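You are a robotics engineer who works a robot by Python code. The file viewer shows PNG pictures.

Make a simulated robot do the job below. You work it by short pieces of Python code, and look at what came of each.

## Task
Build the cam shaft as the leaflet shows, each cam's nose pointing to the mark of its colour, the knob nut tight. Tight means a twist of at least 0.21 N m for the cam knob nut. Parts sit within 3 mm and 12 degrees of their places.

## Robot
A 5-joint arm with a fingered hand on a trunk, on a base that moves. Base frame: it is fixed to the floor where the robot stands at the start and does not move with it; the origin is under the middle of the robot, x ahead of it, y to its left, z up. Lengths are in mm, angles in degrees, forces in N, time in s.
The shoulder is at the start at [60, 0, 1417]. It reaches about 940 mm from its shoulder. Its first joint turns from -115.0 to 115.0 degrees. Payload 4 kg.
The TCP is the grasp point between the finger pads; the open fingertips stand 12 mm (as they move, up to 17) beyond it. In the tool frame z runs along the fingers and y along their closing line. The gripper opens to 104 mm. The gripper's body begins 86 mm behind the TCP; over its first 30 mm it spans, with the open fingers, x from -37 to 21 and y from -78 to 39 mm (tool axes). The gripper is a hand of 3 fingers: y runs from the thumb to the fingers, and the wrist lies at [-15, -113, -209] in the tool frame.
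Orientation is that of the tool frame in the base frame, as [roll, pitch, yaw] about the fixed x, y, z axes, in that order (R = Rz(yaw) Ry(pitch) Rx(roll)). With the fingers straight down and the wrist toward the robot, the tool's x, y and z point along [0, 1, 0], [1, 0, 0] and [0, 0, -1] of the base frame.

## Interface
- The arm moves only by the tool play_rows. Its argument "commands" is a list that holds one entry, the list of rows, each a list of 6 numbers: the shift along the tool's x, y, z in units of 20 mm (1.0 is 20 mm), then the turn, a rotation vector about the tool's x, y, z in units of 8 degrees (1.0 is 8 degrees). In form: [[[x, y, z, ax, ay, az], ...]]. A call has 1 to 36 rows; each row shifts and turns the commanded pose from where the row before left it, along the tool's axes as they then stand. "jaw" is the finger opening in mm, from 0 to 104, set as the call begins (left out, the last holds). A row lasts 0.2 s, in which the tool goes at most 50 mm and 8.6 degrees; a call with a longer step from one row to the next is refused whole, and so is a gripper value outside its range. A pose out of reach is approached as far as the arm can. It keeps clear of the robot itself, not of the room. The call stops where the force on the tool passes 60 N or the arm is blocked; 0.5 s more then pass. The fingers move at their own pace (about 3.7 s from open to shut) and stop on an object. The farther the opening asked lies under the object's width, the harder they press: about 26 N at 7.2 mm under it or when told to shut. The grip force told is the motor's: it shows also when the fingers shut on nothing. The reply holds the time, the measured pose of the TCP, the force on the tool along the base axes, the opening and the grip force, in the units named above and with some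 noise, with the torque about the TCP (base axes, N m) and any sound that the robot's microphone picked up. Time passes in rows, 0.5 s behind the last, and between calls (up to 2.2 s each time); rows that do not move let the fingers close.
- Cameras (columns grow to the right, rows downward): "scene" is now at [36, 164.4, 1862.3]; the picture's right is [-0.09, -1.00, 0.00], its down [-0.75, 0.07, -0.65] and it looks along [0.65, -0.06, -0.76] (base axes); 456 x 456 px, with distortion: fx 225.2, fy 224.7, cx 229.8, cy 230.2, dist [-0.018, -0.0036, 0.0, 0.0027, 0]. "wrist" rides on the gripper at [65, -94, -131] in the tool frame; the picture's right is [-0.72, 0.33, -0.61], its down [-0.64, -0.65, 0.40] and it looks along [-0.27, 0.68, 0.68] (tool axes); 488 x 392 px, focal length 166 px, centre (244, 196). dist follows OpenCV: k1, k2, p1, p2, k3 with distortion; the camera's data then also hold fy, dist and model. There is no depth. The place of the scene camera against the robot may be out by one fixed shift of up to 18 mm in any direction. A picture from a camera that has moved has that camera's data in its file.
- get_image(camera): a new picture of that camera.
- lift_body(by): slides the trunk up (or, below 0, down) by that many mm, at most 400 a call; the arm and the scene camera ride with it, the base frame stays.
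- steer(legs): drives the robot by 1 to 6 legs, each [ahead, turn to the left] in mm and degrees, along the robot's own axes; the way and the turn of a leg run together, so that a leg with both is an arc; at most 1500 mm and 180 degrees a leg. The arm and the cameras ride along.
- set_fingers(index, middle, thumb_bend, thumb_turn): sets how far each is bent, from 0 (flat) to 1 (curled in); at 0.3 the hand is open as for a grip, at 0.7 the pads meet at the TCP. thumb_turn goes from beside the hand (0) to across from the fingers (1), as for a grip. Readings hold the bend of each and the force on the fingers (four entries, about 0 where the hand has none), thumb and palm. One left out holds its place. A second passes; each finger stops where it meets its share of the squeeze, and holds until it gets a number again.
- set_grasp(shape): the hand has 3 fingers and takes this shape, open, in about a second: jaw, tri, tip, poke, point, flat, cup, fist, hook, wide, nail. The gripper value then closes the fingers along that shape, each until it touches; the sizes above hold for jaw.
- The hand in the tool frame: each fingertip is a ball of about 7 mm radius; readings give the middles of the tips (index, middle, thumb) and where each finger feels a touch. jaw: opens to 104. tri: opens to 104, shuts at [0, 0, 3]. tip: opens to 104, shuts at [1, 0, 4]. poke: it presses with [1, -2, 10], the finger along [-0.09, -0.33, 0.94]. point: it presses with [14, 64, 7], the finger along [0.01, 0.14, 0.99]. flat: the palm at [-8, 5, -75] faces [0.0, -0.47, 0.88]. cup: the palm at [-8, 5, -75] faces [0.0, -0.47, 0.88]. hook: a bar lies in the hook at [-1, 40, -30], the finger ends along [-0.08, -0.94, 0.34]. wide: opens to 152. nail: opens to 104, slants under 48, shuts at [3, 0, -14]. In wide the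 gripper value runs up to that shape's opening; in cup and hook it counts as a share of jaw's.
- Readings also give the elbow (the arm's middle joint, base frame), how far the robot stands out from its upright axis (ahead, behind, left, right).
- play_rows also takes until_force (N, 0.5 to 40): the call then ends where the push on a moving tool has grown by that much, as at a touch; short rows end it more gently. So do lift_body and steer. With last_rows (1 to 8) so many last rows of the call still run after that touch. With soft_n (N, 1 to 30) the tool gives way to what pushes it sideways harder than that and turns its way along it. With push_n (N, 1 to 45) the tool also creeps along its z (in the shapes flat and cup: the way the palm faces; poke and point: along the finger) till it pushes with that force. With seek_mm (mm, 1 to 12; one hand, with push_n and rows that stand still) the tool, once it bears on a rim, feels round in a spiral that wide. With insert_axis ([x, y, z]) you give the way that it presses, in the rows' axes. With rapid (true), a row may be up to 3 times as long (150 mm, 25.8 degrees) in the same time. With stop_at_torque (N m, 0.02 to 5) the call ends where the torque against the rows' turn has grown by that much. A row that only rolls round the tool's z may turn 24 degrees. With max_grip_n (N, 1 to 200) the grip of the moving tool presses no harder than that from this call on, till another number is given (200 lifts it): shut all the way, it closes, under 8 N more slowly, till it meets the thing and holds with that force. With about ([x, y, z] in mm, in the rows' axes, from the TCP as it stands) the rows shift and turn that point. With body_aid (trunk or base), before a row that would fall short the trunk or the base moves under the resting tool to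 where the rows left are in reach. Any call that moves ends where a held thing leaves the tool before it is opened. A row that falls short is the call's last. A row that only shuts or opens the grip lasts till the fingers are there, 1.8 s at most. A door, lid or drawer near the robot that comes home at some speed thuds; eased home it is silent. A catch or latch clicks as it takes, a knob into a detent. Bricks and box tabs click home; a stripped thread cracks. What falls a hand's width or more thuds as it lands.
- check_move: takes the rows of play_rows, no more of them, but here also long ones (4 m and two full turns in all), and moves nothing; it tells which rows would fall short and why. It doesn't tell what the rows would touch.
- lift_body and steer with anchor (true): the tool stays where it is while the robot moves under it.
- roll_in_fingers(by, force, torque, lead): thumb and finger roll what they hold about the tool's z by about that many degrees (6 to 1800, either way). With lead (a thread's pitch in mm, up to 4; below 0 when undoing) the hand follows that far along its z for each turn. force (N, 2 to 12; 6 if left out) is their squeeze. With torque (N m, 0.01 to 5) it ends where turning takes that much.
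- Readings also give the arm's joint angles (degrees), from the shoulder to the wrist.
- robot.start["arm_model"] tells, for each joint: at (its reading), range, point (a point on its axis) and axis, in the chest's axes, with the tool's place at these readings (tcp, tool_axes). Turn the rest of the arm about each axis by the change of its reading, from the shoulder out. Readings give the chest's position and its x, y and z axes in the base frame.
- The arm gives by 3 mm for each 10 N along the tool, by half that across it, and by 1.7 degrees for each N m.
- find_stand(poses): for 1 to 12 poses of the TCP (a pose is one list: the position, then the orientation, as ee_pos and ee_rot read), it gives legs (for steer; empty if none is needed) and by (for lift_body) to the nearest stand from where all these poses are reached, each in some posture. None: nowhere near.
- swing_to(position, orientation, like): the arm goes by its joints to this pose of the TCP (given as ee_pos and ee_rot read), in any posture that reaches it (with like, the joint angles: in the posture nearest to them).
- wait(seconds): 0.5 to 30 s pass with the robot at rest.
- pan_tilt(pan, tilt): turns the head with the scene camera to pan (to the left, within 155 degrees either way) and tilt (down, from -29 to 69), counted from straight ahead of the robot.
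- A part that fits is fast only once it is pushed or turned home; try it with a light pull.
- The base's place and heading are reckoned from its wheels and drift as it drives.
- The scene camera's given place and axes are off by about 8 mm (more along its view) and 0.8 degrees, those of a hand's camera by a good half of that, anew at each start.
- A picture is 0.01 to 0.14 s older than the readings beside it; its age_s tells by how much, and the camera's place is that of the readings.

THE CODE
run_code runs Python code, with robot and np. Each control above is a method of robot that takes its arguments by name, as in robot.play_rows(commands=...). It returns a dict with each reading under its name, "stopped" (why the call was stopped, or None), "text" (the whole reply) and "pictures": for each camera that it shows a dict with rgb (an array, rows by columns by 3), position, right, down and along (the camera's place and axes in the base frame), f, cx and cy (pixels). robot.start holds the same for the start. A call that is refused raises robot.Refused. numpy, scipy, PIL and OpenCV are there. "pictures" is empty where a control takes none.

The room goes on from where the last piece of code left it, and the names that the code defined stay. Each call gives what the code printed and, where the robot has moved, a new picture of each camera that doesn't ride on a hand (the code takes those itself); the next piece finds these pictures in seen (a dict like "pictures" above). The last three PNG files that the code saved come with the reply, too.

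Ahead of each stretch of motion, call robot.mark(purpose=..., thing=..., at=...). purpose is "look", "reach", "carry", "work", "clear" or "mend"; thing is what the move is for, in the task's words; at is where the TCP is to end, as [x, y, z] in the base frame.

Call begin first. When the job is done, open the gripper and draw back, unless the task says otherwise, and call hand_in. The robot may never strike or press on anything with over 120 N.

Request:
begin()

```text
The code runs in /workdir/runs/start0.
time: 0.0
ee_pos: [310.0, -138.0, 956.1]
ee_rot: [151.9, -2.8, 56.5]
force: [0.1, 0.6, -1.2]
ft_torque: [-0.01, 0.02, -0.03]
grip_width: 103.7
finger_force: 0.0
shape: jaw
bend: [0.3, 0.3, 0.3, 0.97]
finger forces: [0.0, 0.1, 0.0, 0.0, 0.0, 0.0]
fingertips: [[5.9, 57.5, 2.8], [-10.3, 58.6, 3.7], [0.1, -59.3, 2.4]]
joint angles: [32.2, 96.4, 0.0, 133.6, 0.0, -115.2, 3.1]
elbow: [343.1, -176.7, 1344.2]
trunk travel left (down, up): [-930.0, 60.0]
robot x, y, heading: [0.0, -4.9, 0.2]
stands out: [426.0, 286.0, 326.0, 326.0]
chest position: [-0.2, -0.6, 1416.9]
chest axes: [[1.0, 0.0, 0.0], [0.0, 1.0, 0.0], [0.0, 0.0, 1.0]]
head pan, tilt: [-5.1, 49.2]
at 0 s; pictures: scene
```

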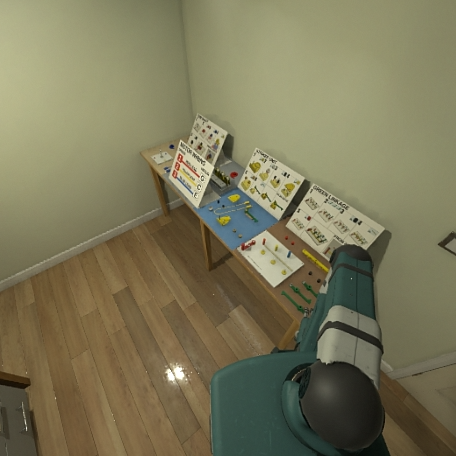

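```python
from PIL import Image
import json
s=robot.start
for k,v in s.items():
    if k not in('pictures','text'): print(k,v)
print({k:{a:b for a,b in v.items() if a!='rgb'} for k,v in s['pictures'].items()})
r=robot.get_image(camera='scene')
p=r['pictures']['scene']
Image.fromarray(p['rgb']).crop((130,100,400,340)).resize((1350,1200),Image.LANCZOS).save('a.png')
r=robot.get_image(camera='wrist')
p=r['pictures']['wrist']
print({a:b for a,b in p.items() if a!='rgb'})
Image.fromarray(p['rgb']).resize((976,784),Image.LANCZOS).save('b.png')
```

```text
stopped None
time 0.0
ee_pos [310.0, -138.0, 956.1]
ee_rot [151.9, -2.8, 56.5]
force [0.1, 0.6, -1.2]
ft_torque [-0.01, 0.02, -0.03]
grip_width 103.7
finger_force 0.0
shape jaw
bend [0.3, 0.3, 0.3, 0.97]
finger forces [0.0, 0.1, 0.0, 0.0, 0.0, 0.0]
fingertips [[5.9, 57.5, 2.8], [-10.3, 58.6, 3.7], [0.1, -59.3, 2.4]]
joint angles [32.2, 96.4, 0.0, 133.6, 0.0, -115.2, 3.1]
elbow [343.1, -176.7, 1344.2]
trunk travel left (down, up) [-930.0, 60.0]
robot x, y, heading [0.0, -4.9, 0.2]
stands out [426.0, 286.0, 326.0, 326.0]
chest position [-0.2, -0.6, 1416.9]
chest axes [[1.0, 0.0, 0.0], [0.0, 1.0, 0.0], [0.0, 0.0, 1.0]]
head pan, tilt [-5.1, 49.2]
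arm_model {'at': [32.23, 96.39, 0.0, 133.56, 0.0, -115.17, 3.1], 'range': [[-112.0, 112.0], [-18.0, 155.0], [0.0, 0.0], [2.0, 147.0], [0.0, 0.0], [-115.0, 115.0], [-172.0, 172.0]], 'point': [[60.0, 0.0, -99.9], [60.0, 0.0, 0.1], [145.6, -54.0, -11.3], [341.7, -177.7, -74.8], [288.6, -144.2, -176.4], [132.5, -45.7, -331.6], [186.2, -79.6, -361.0]], 'axis': [[0.0, 0.0, -1.0], [0.5334, 0.8459, 0.0], [0.0, 0.0, 0.0], [0.5334, 0.8459, 0.0], [0.0, 0.0, 0.0], [0.5334, 0.8459, 0.0], [0.768, -0.4842, -0.4191]], 'slides': [False, False, False, False, False, False, False], 'tcp': [310.1, -137.6, -461.5], 'tool_axes': [[0.5518, 0.8325, 0.0492], [0.7219, -0.5063, 0.4718], [0.4177, -0.2248, -0.8803]]}
{'scene': {'position': array([  36. ,  164.4, 1862.3]), 'right': array([-0.0886, -0.9961,  0.    ]), 'down': array([-0.7537,  0.0671, -0.6537]), 'along': array([ 0.6512, -0.058 , -0.7567]), 'f': 225.2, 'cx': 229.8, 'cy': 230.2, 'fy': 224.7, 'dist': array([-0.018 , -0.0036,  0.    ,  0.0027,  0.    ]), 'model': 'radial', 'age_s': 0.034}, 'wrist': {'position': array([ 223.7,   -5.2, 1030. ]), 'right': array([-0.4172, -0.6267,  0.6582]), 'down': array([-0.6554, -0.2943, -0.6956]), 'along': array([ 0.6296, -0.7215, -0.288 ]), 'f': 166.0, 'cx': 244.0, 'cy': 196.0, 'age_s': 0.048}}
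{'position': array([ 223.7,   -5.2, 1030. ]), 'right': array([-0.4172, -0.6267,  0.6582]), 'down': array([-0.6554, -0.2943, -0.6956]), 'along': array([ 0.6296, -0.7215, -0.288 ]), 'f': 166.0, 'cx': 244.0, 'cy': 196.0, 'age_s': 0.048}
at 0 s; pictures: a.png, b.png
```

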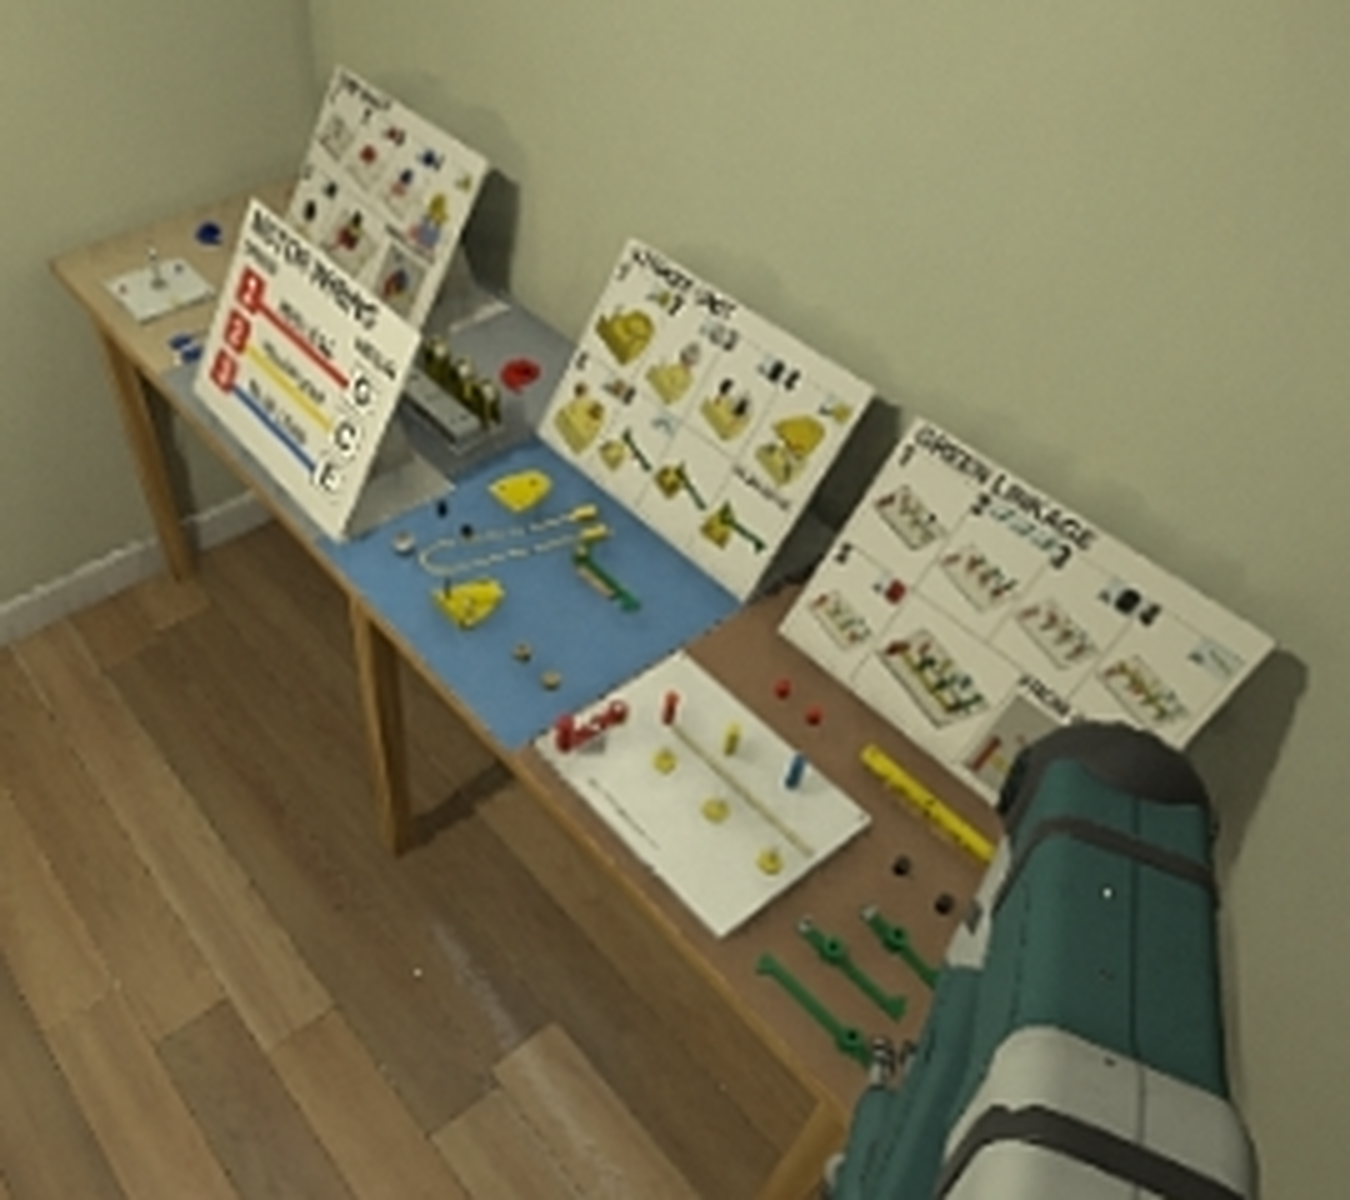

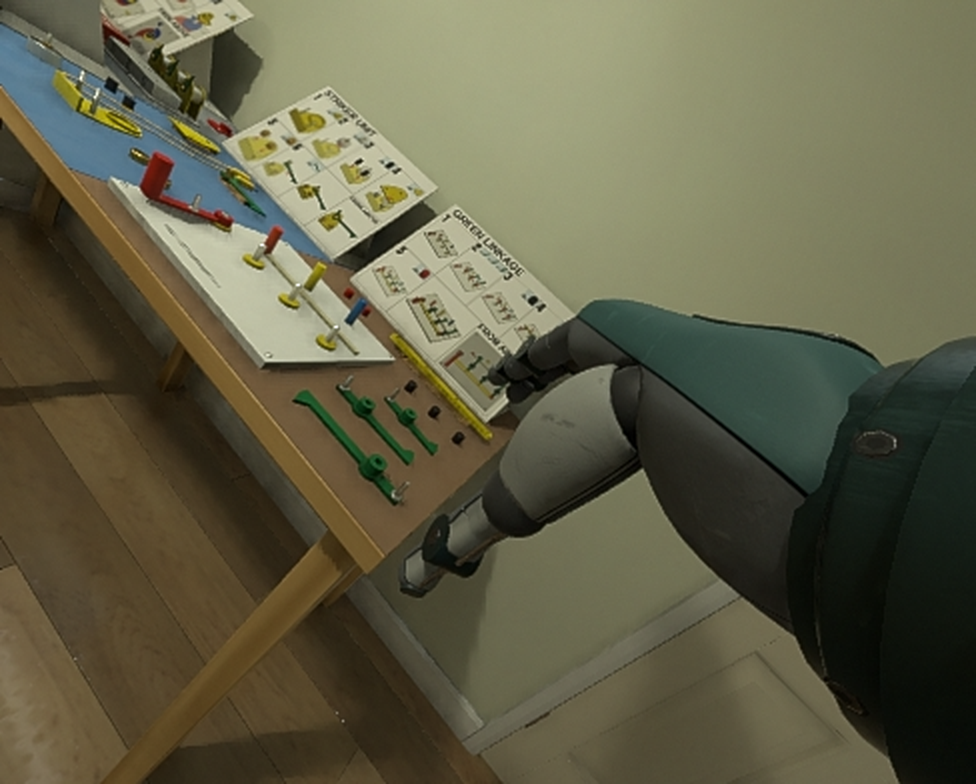

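```python
import cv2
from scipy.spatial.transform import Rotation as Rot
np.set_printoptions(precision=3,suppress=True)
def ray(p,u,v):
    if 'dist' in p:
        K=np.array([[p['f'],0,p['cx']],[0,p['fy'],p['cy']],[0,0,1]])
        x,y=cv2.undistortPoints(np.array([[[u,v]]],float),K,np.array(p['dist'],float))[0,0]
    else:
        x=(u-p['cx'])/p['f'];y=(v-p['cy'])/p['f']
    d=x*np.array(p['right'])+y*np.array(p['down'])+np.array(p['along'])
    return np.array(p['position'],float),d/np.linalg.norm(d)
def onz(p,u,v,z):
    o,d=ray(p,u,v);return o+d*(z-o[2])/d[2]
def proj(p,P):
    q=np.array(P,float)-p['position']
    x=q@p['right'];y=q@p['down'];z=q@p['along']
    x=x/z;y=y/z
    if 'dist' in p:
        k1,k2,p1,p2,k3=p['dist'];r2=x*x+y*y;f=1+k1*r2+k2*r2*r2+k3*r2**3
        x,y=x*f+2*p1*x*y+p2*(r2+2*x*x),y*f+p1*(r2+2*y*y)+2*p2*x*y
    return np.stack([p['cx']+p['f']*x,p['cy']+p.get('fy',p['f'])*y],-1)
def tri(*obs):
    A=np.zeros((3,3));b=np.zeros(3);R=[]
    for p,u,v in obs:
        o,d=ray(p,u,v);M=np.eye(3)-np.outer(d,d);A+=M;b+=M@o;R.append((o,M))
    X=np.linalg.solve(A,b)
    return X,[round(float(np.linalg.norm(M@(X-o))),1) for o,M in R]
S0=s['pictures']['scene'];W0=s['pictures']['wrist']
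def a(x,y):return 130+x/5-.5,100+y/5-.5
print(tri((S0,*a(720,935)),(W0,132.5,182)))
print(tri((S0,*a(872,820)),(W0,196,180)))
print(tri((S0,*a(918,420)),(W0,228,103)))
print(tri((S0,*a(632,238)),(W0,164.5,43.5)))
for n,(x,y) in dict(leg=(400,855),leg2=(185,585),wall=(0,660),wall2=(240,530)).items(): print(n,onz(S0,*a(x,y),0))
for n,(x,y) in dict(wallL=(0,292),wallR=(395,378),cab=(35,455)).items(): print(n,onz(S0,x,y,0))
for z in (700,750):
  for n,(x,y) in dict(corner=(52,265),front=(830,1095),front2=(350,590),back=(500,290),plate=(158,285),blue=(208,232)).items(): print(z,n,onz(S0,*a(x,y),z))
```

```text
(array([ 547.336, -101.201,  805.049]), [3.5, 3.5])
(array([ 673.286, -296.265,  801.472]), [6.9, 6.9])
(array([1038.861, -400.205, 1060.578]), [4.5, 4.5])
(array([1467.261, -140.056, 1061.801]), [3.7, 3.7])
leg [1152.131  258.269    0.   ]
leg2 [1912.778  733.349    0.   ]
wall [1717.243 1117.816   -0.   ]
wall2 [2089.337  617.8      0.   ]
wallL [1084.559 2169.907    0.   ]
wallR [  161.716 -1011.469     0.   ]
cab [ -47.029 1359.859   -0.   ]
700 corner [2122.537  867.738  700.   ]
700 front [ 412.155 -204.992  700.   ]
700 front2 [1175.81   281.375  700.   ]
700 back [1946.903   -2.309  700.   ]
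700 plate [2027.163  649.763  700.   ]
700 blue [2220.499  570.664  700.   ]
750 corner [2032.778  837.481  750.   ]
750 front [ 395.973 -189.101  750.   ]
750 front2 [1126.778  276.343  750.   ]
750 back [1864.699    4.863  750.   ]
750 plate [1941.507  628.884  750.   ]
750 blue [2126.525  553.187  750.   ]
at 0 s; pictures: none, as the robot has not moved
```

```python
th=np.radians(32.1);U=np.array([np.cos(th),np.sin(th),0]);N=np.array([np.sin(th),-np.cos(th),0])
def un(P):return np.array([P[0]*U[0]+P[1]*U[1],P[0]*N[0]+P[1]*N[1],P[2] if len(P)>2 else 0])
def xy(u,n,z=0):return u*U+n*N+np.array([0,0,z])
for n,(x,y) in dict(corner=(52,265),front=(830,1095),front2=(350,590),back=(500,290),plate=(158,285),blue=(208,232),mw1=(195,385),mw2=(340,540),mw3=(452,487),red=(520,372),camleaf=(420,335)).items(): print(n,un(onz(S0,*a(x,y),795)))
def ortho(p,z,u0,u1,n0,n1,sc):
    uu,nn=np.meshgrid(np.arange(u1,u0,-1/sc),np.arange(n1,n0,-1/sc))
    P=uu[...,None]*U+nn[...,None]*N+np.array([0,0,z])
    q=proj(p,P).astype(np.float32)
    return cv2.remap(p['rgb'],q[...,0],q[...,1],cv2.INTER_CUBIC)
Image.fromarray(ortho(S0,795,100,2300,0,1100,0.6)).save('a.png')
Image.fromarray(S0['rgb']).resize((1368,1368),Image.LANCZOS).save('b.png')
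print(un(onz(S0,30,378,800)),un(onz(S0,35,455,0)))
```

```text
corner [2084.144  350.906  795.   ]
front [230.212 350.757 795.   ]
front2 [1061.577  345.058  795.   ]
back [1522.969  941.997  795.   ]
plate [1903.59   473.925  795.   ]
blue [2015.385  629.797  795.   ]
mw1 [1596.123  390.326  795.   ]
mw2 [1151.287  385.177  795.   ]
mw3 [1148.095  572.09   795.   ]
red [1310.215  821.348  795.   ]
camleaf [1493.578  752.974  795.   ]
[ 707.932 -696.177  800.   ] [  682.788 -1176.957    -0.   ]
at 0 s; pictures: a.png, b.png
```

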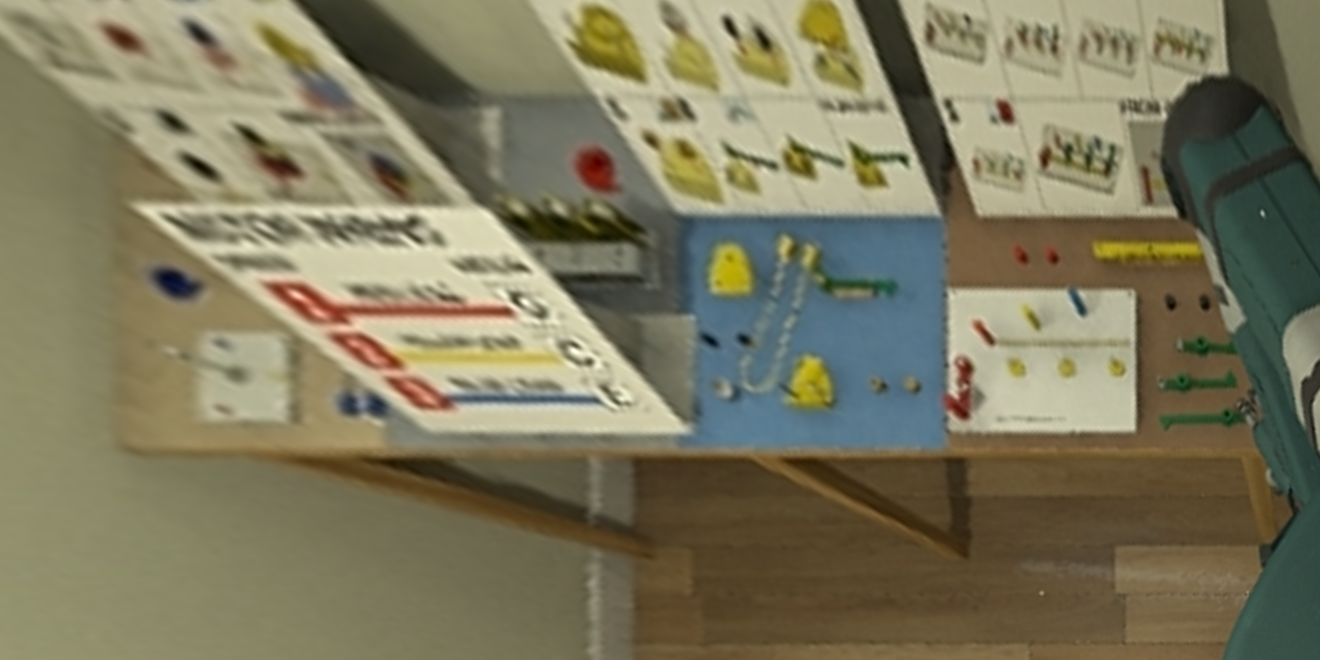

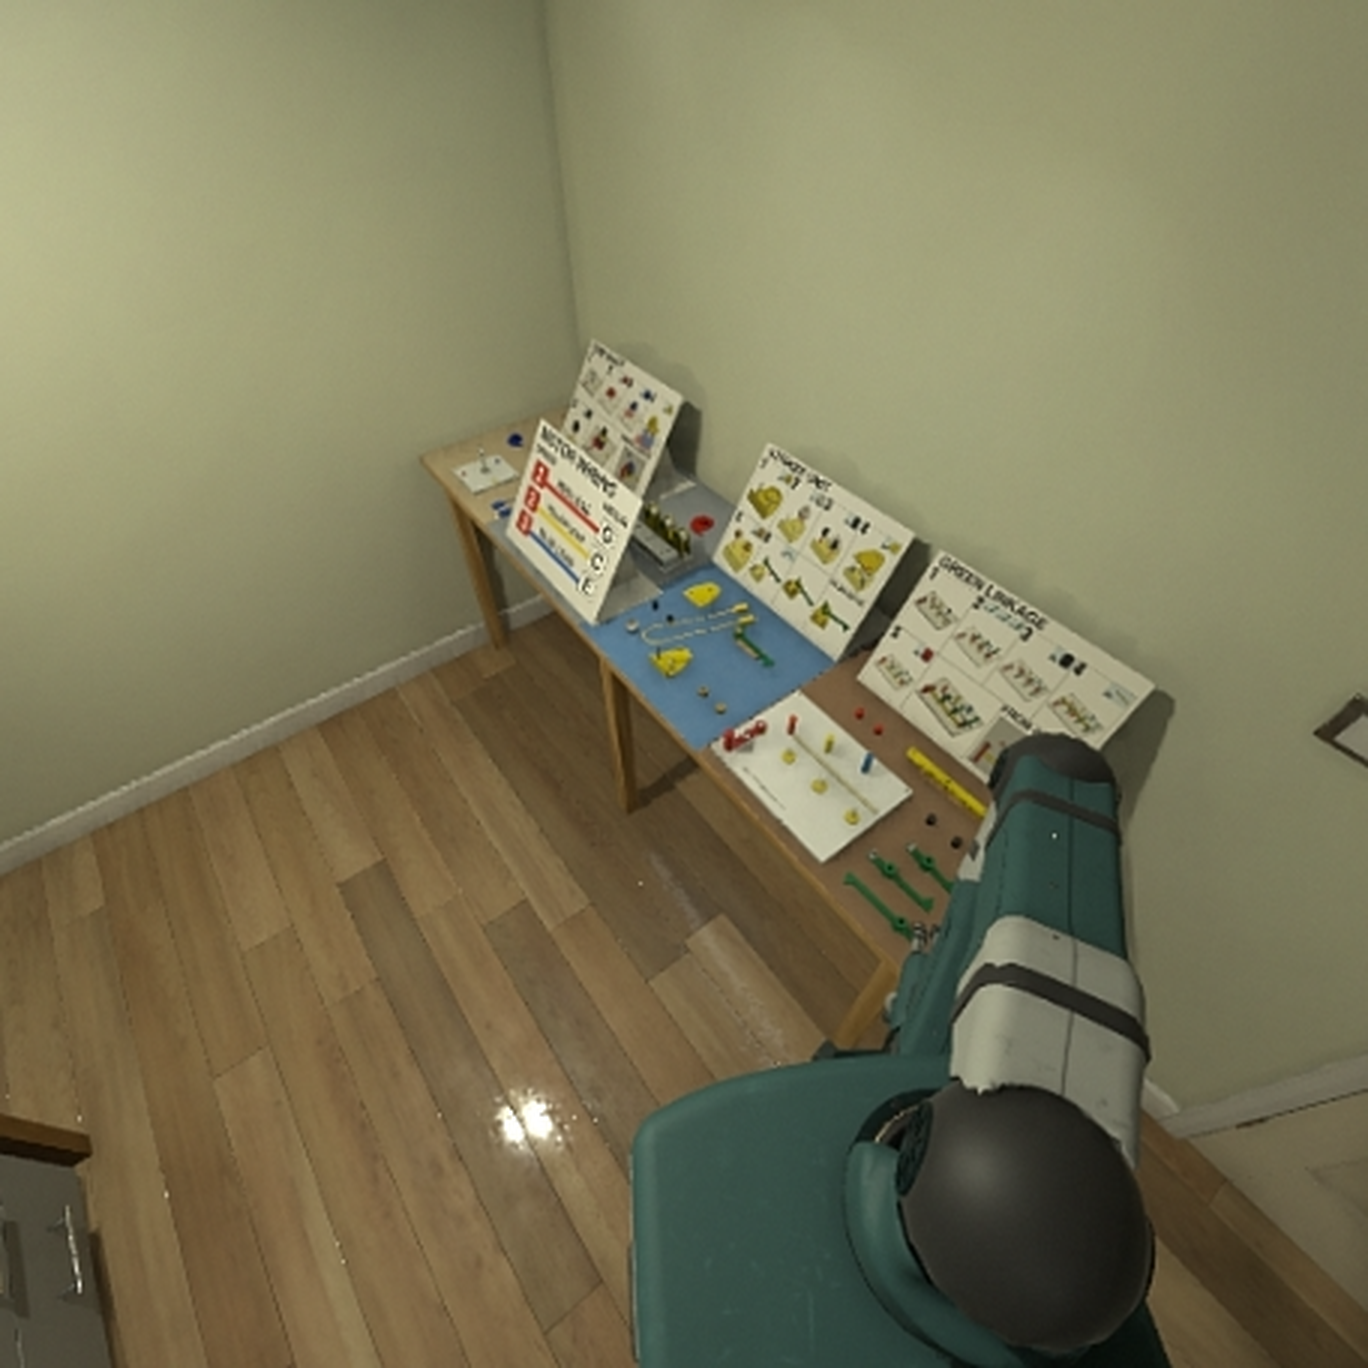

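```python
robot.mark(purpose='reach',thing='cam shaft kit',at=[1470,660,956])
r=robot.steer(legs=[[0,39],[1400,0],[150,-60]])
print(r['text'])
```

```text
time: 11.5
ee_pos: [1486.4, 665.6, 956.0]
ee_rot: [151.7, -2.9, 36.8]
force: [-0.3, -0.2, 0.6]
ft_torque: [0.02, -0.03, 0.02]
grip_width: 103.7
finger_force: 0.1
shape: jaw
bend: [0.3, 0.3, 0.3, 0.97]
finger forces: [0.0, 0.0, 0.0, 0.0, 0.1, 0.0]
fingertips: [[5.9, 57.5, 2.8], [-10.3, 58.6, 3.7], [0.1, -59.3, 2.4]]
joint angles: [32.2, 96.4, 0.0, 133.5, 0.0, -115.2, 3.1]
elbow: [1505.6, 615.9, 1343.8]
trunk travel left (down, up): [-930.0, 60.0]
robot x, y, heading: [1237.0, 902.5, -19.6]
stands out: [426.0, 286.0, 326.0, 326.0]
chest position: [1241.0, 899.7, 1417.2]
chest axes: [[0.9418, -0.3362, 0.0], [0.3362, 0.9418, -0.0001], [0.0, 0.0001, 1.0]]
head pan, tilt: [-5.1, 49.2]
at 12 s; pictures: scene
```

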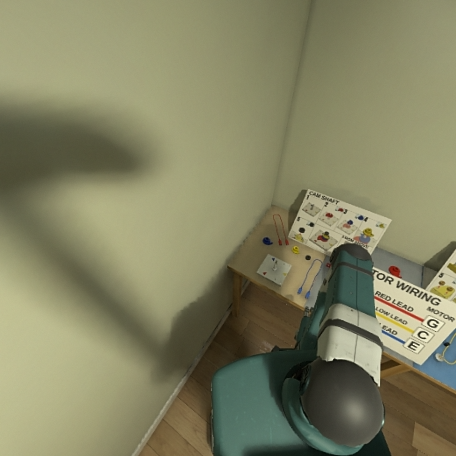

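```python
def grab(cam,n=6):
    ps=[robot.get_image(camera=cam)['pictures'][cam] for i in range(n)]
    p=dict(ps[-1]);p['rgb']=np.clip(np.mean([q['rgb'].astype(float) for q in ps],0)+.5,0,255).astype(np.uint8)
    for k in('position','right','down','along'):p[k]=np.mean([q[k] for q in ps],0)
    return p
def show(p,name,box=None,sc=3,gamma=1):
    im=p['rgb']
    if gamma!=1: im=(255*(im/255.)**gamma).astype(np.uint8)
    im=Image.fromarray(im)
    if box:im=im.crop(box)
    im.resize((int(im.width*sc),int(im.height*sc)),Image.BICUBIC).save(name)
S1=grab('scene');W1=grab('wrist')
show(S1,'a.png',(220,180,420,330),7)
show(W1,'b.png',None,3)
print(robot.get_image(camera='scene')['text'])
```

```text
taken
at 12 s; pictures: a.png, b.png
```

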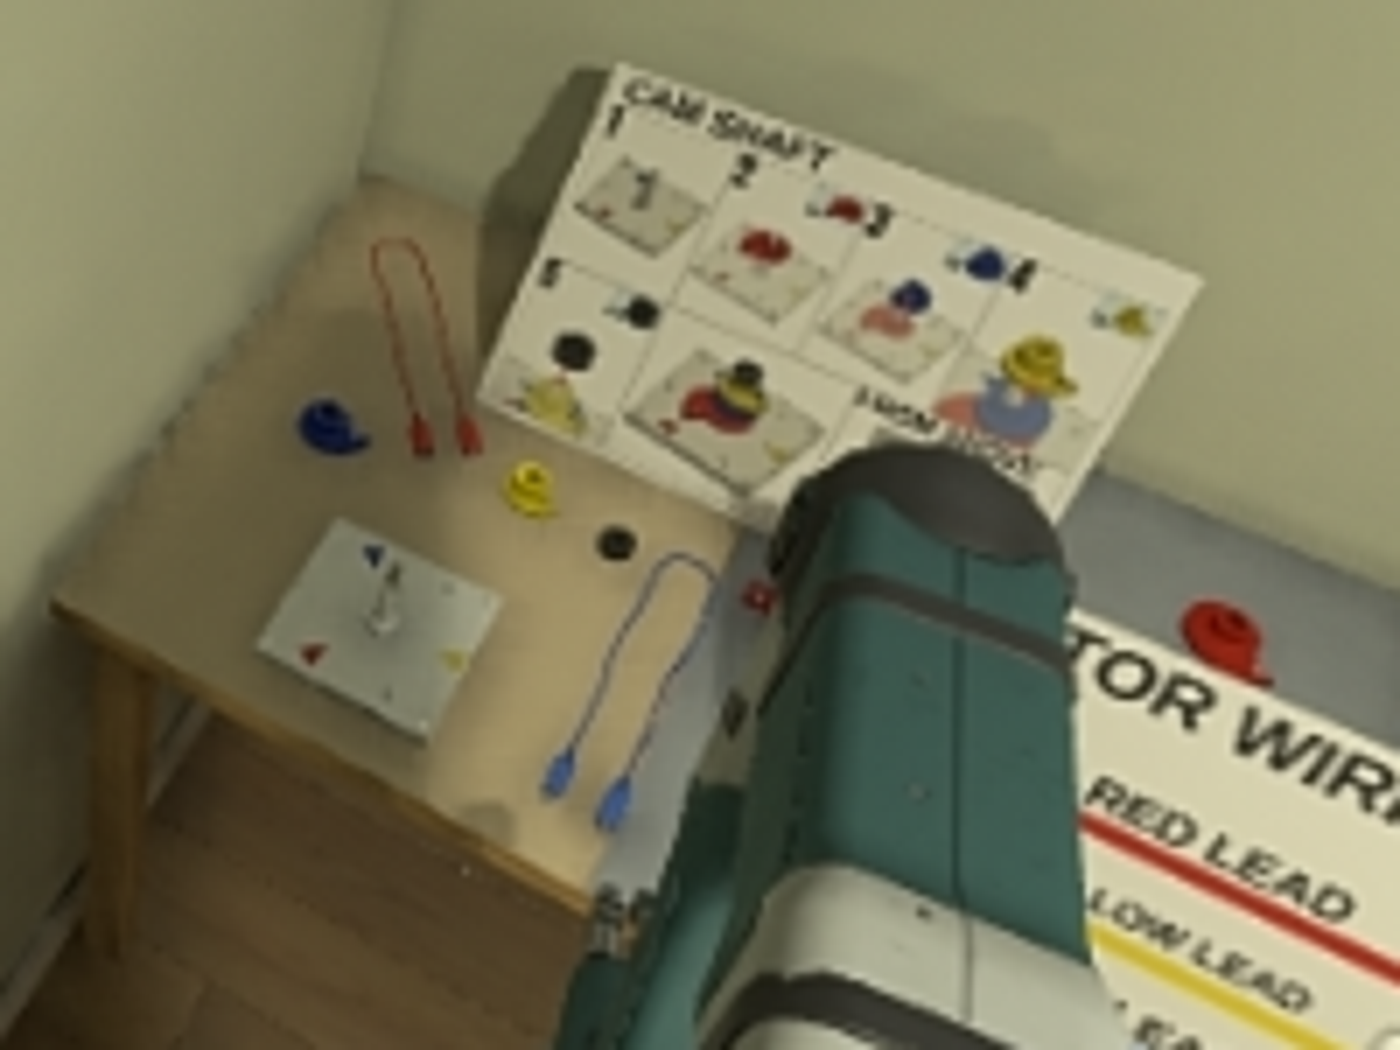

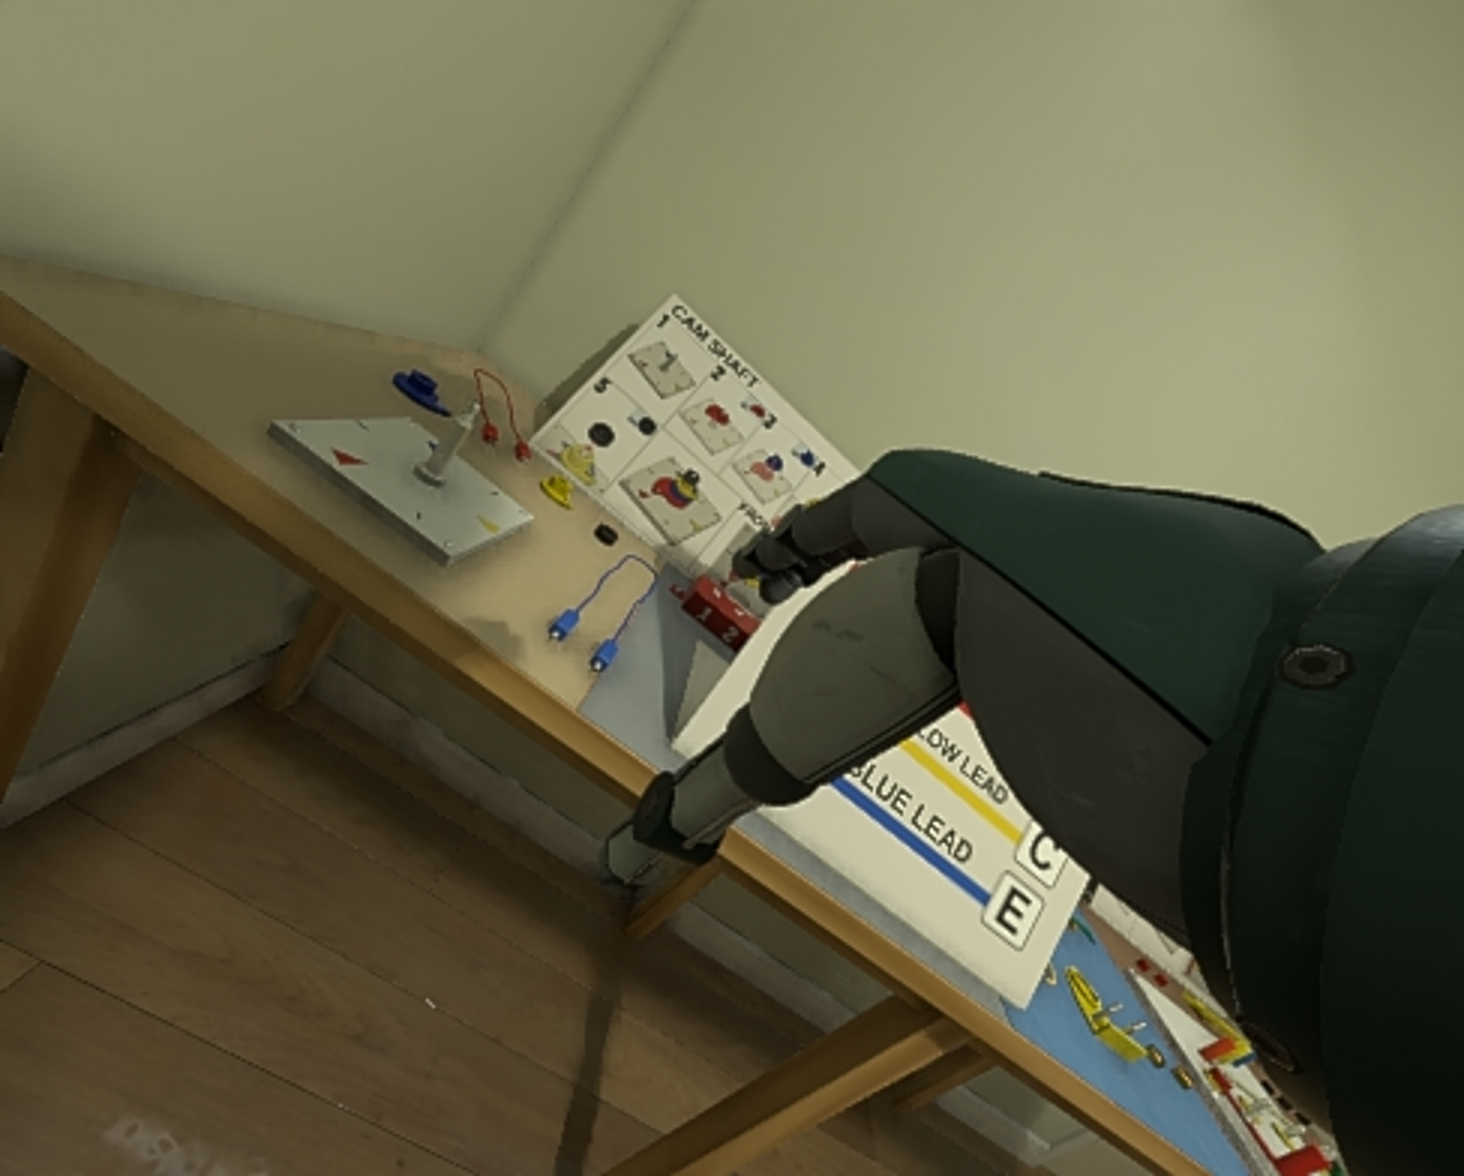

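```python
W1=grab('wrist',16);S1=grab('scene',16)
show(W1,'a.png',(80,110,220,200),10,0.7)
show(W1,'b.png',(170,90,300,200),10,0.8)
show(S1,'c.png',(250,228,320,290),18,0.7)
```

```text
at 12 s; pictures: a.png, b.png, c.png
```

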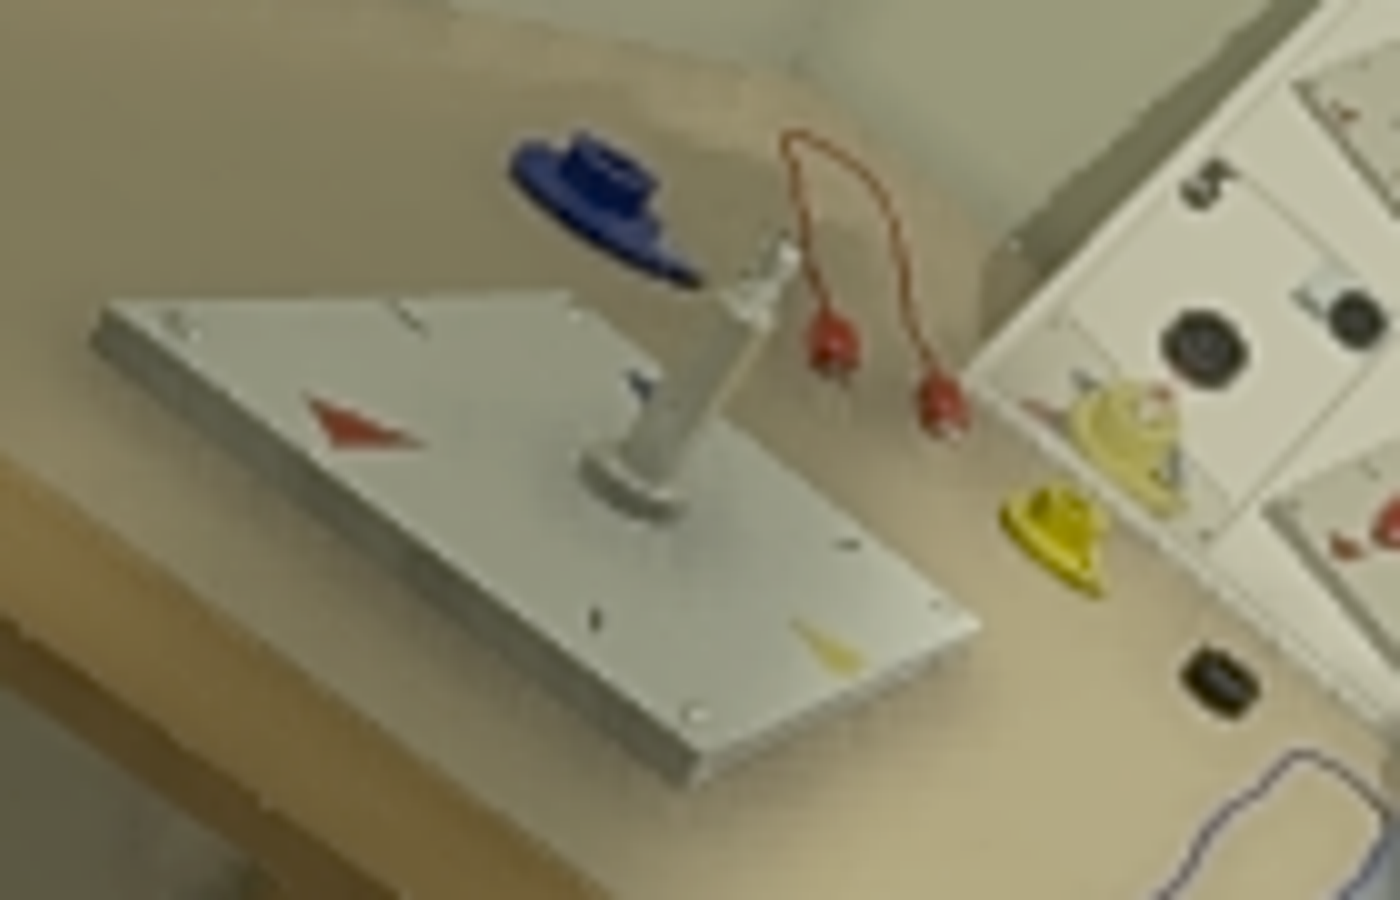

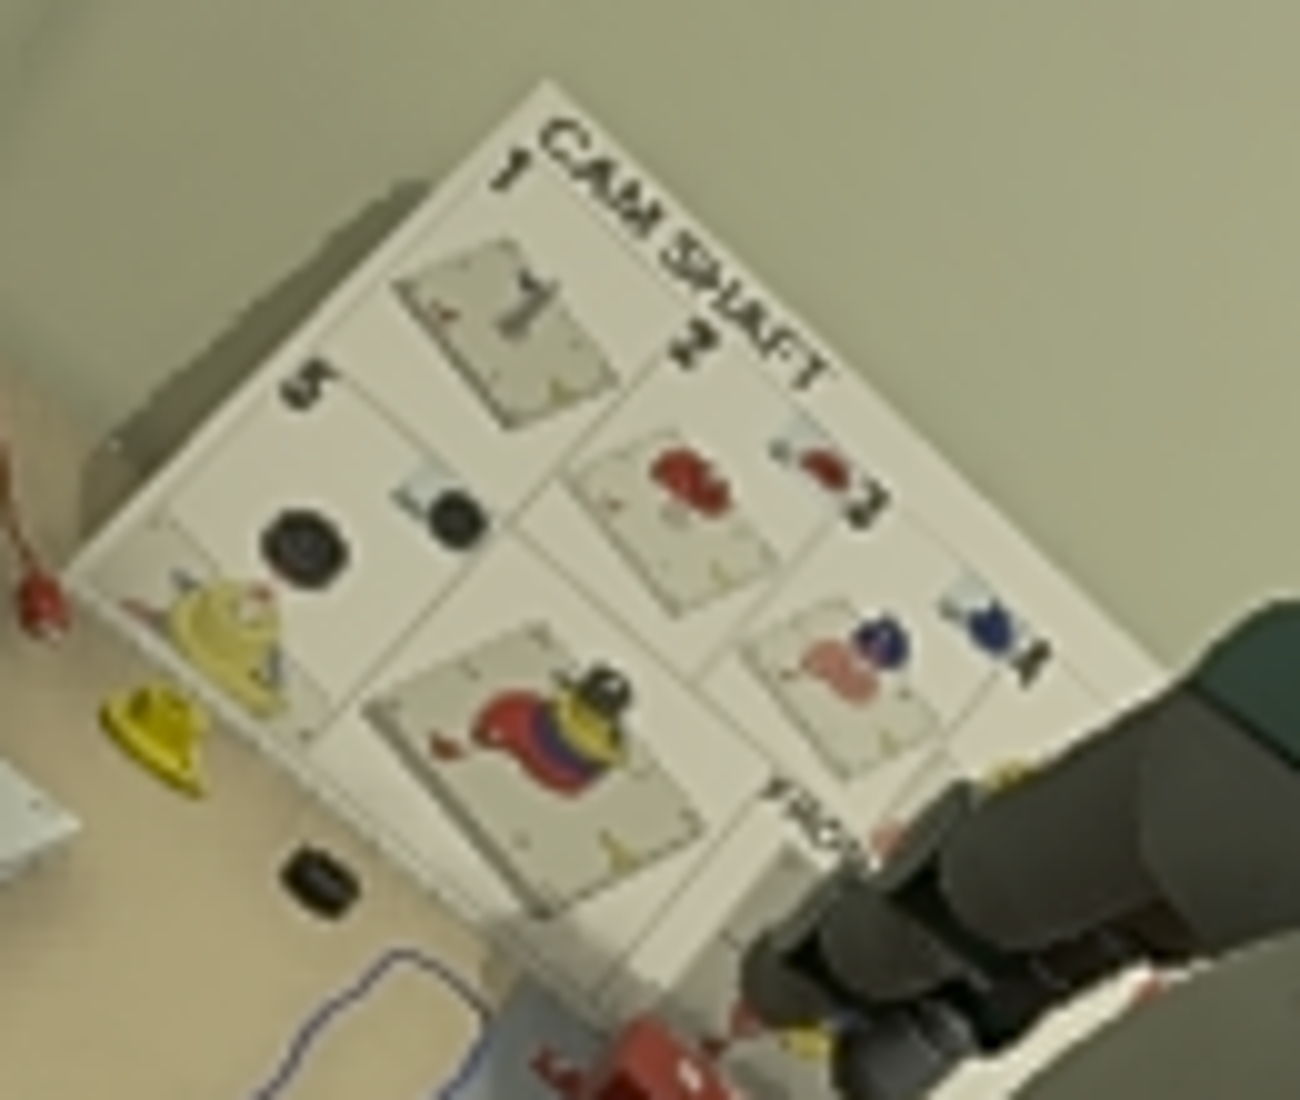

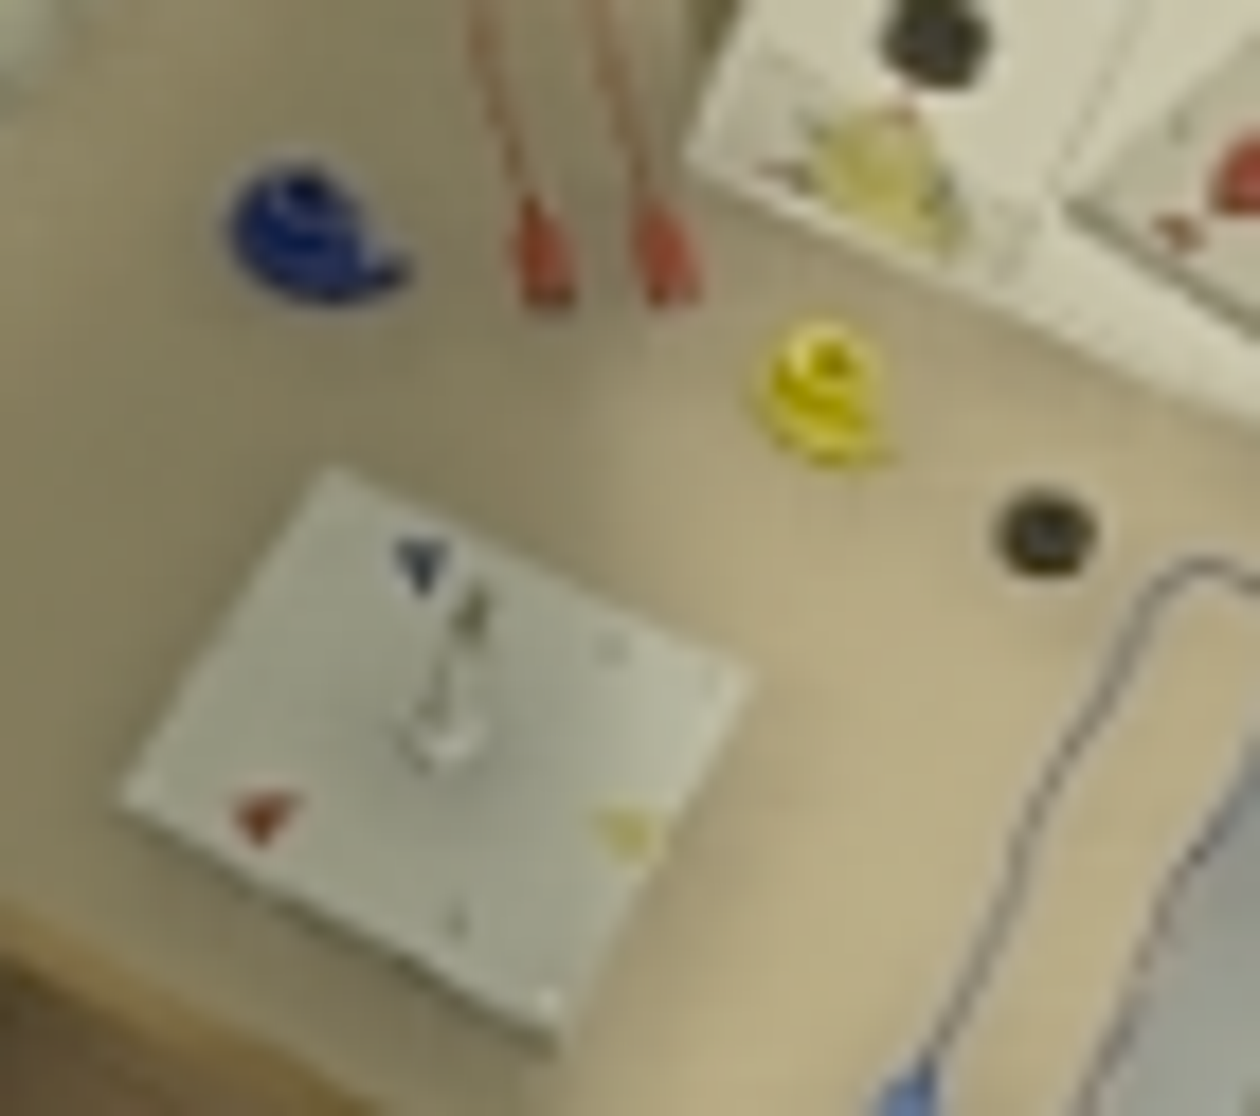

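```python
def cr(box,sc):return lambda x,y:(box[0]+x/sc-.5,box[1]+y/sc-.5)
w=cr((80,110),10);c=cr((250,228),18);w3=cr((0,0),3);s7=cr((220,180),7)
for n,(A,B) in dict(c1=((108,300),(120,795)),c2=((700,757),(560,1030)),c3=((982,625),(755,678)),c4=((570,291),(333,463)),red=((350,430),(262,815)),yel=((835,655),(627,833)),top=((790,245),(478,590)),nut=((1221,683),(1046,534)),ycam=((1075,497),(828,358)),bcam=((617,160),(302,190)),bn=((700,280),(408,268))).items():
    X,e=tri((W1,*w(*A)),(S1,*c(*B)));print(n,un(X),e)
for n,(A,B) in dict(leafTL=((674,295),(617,62)),leafBL=((531,442),(477,400)),back=((483,352),(362,175))).items():
    X,e=tri((W1,*w3(*A)),(S1,*s7(*B)));print(n,un(X),e)
print('red',un(onz(S1,*s7(1222,637),795)))
Image.fromarray(ortho(S1,790,1000,2200,250,1000,1.2)).save('a.png')
show(S1,'b.png',None,3)
show(S1,'c.png',(360,240,456,380),9)
```

```text
c1 [1902.852  411.002  812.094] [4.7, 4.7]
c2 [1763.846  417.112  805.774] [5.2, 5.2]
c3 [1763.855  556.475  807.615] [4.9, 4.9]
c4 [1905.722  554.868  809.699] [4.8, 4.8]
red [1865.123  430.37   809.35 ] [4.2, 4.2]
yel [1773.422  485.572  808.134] [4.3, 4.3]
top [1834.561  485.036  886.707] [4.1, 4.1]
nut [1708.743  662.153  799.795] [4.5, 4.5]
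ycam [1791.176  676.774  814.206] [4.6, 4.6]
bcam [1962.497  646.243  813.678] [3.5, 3.5]
bn [1922.243  647.01   799.283] [3.9, 3.9]
leafTL [1867.313  896.301 1063.718] [4.1, 4.1]
leafBL [1862.683  733.871  805.209] [4.2, 4.2]
back [2073.024  948.913  796.304] [0.0, 0.0]
red [1276.369  840.672  795.   ]
at 12 s; pictures: a.png, b.png, c.png
```

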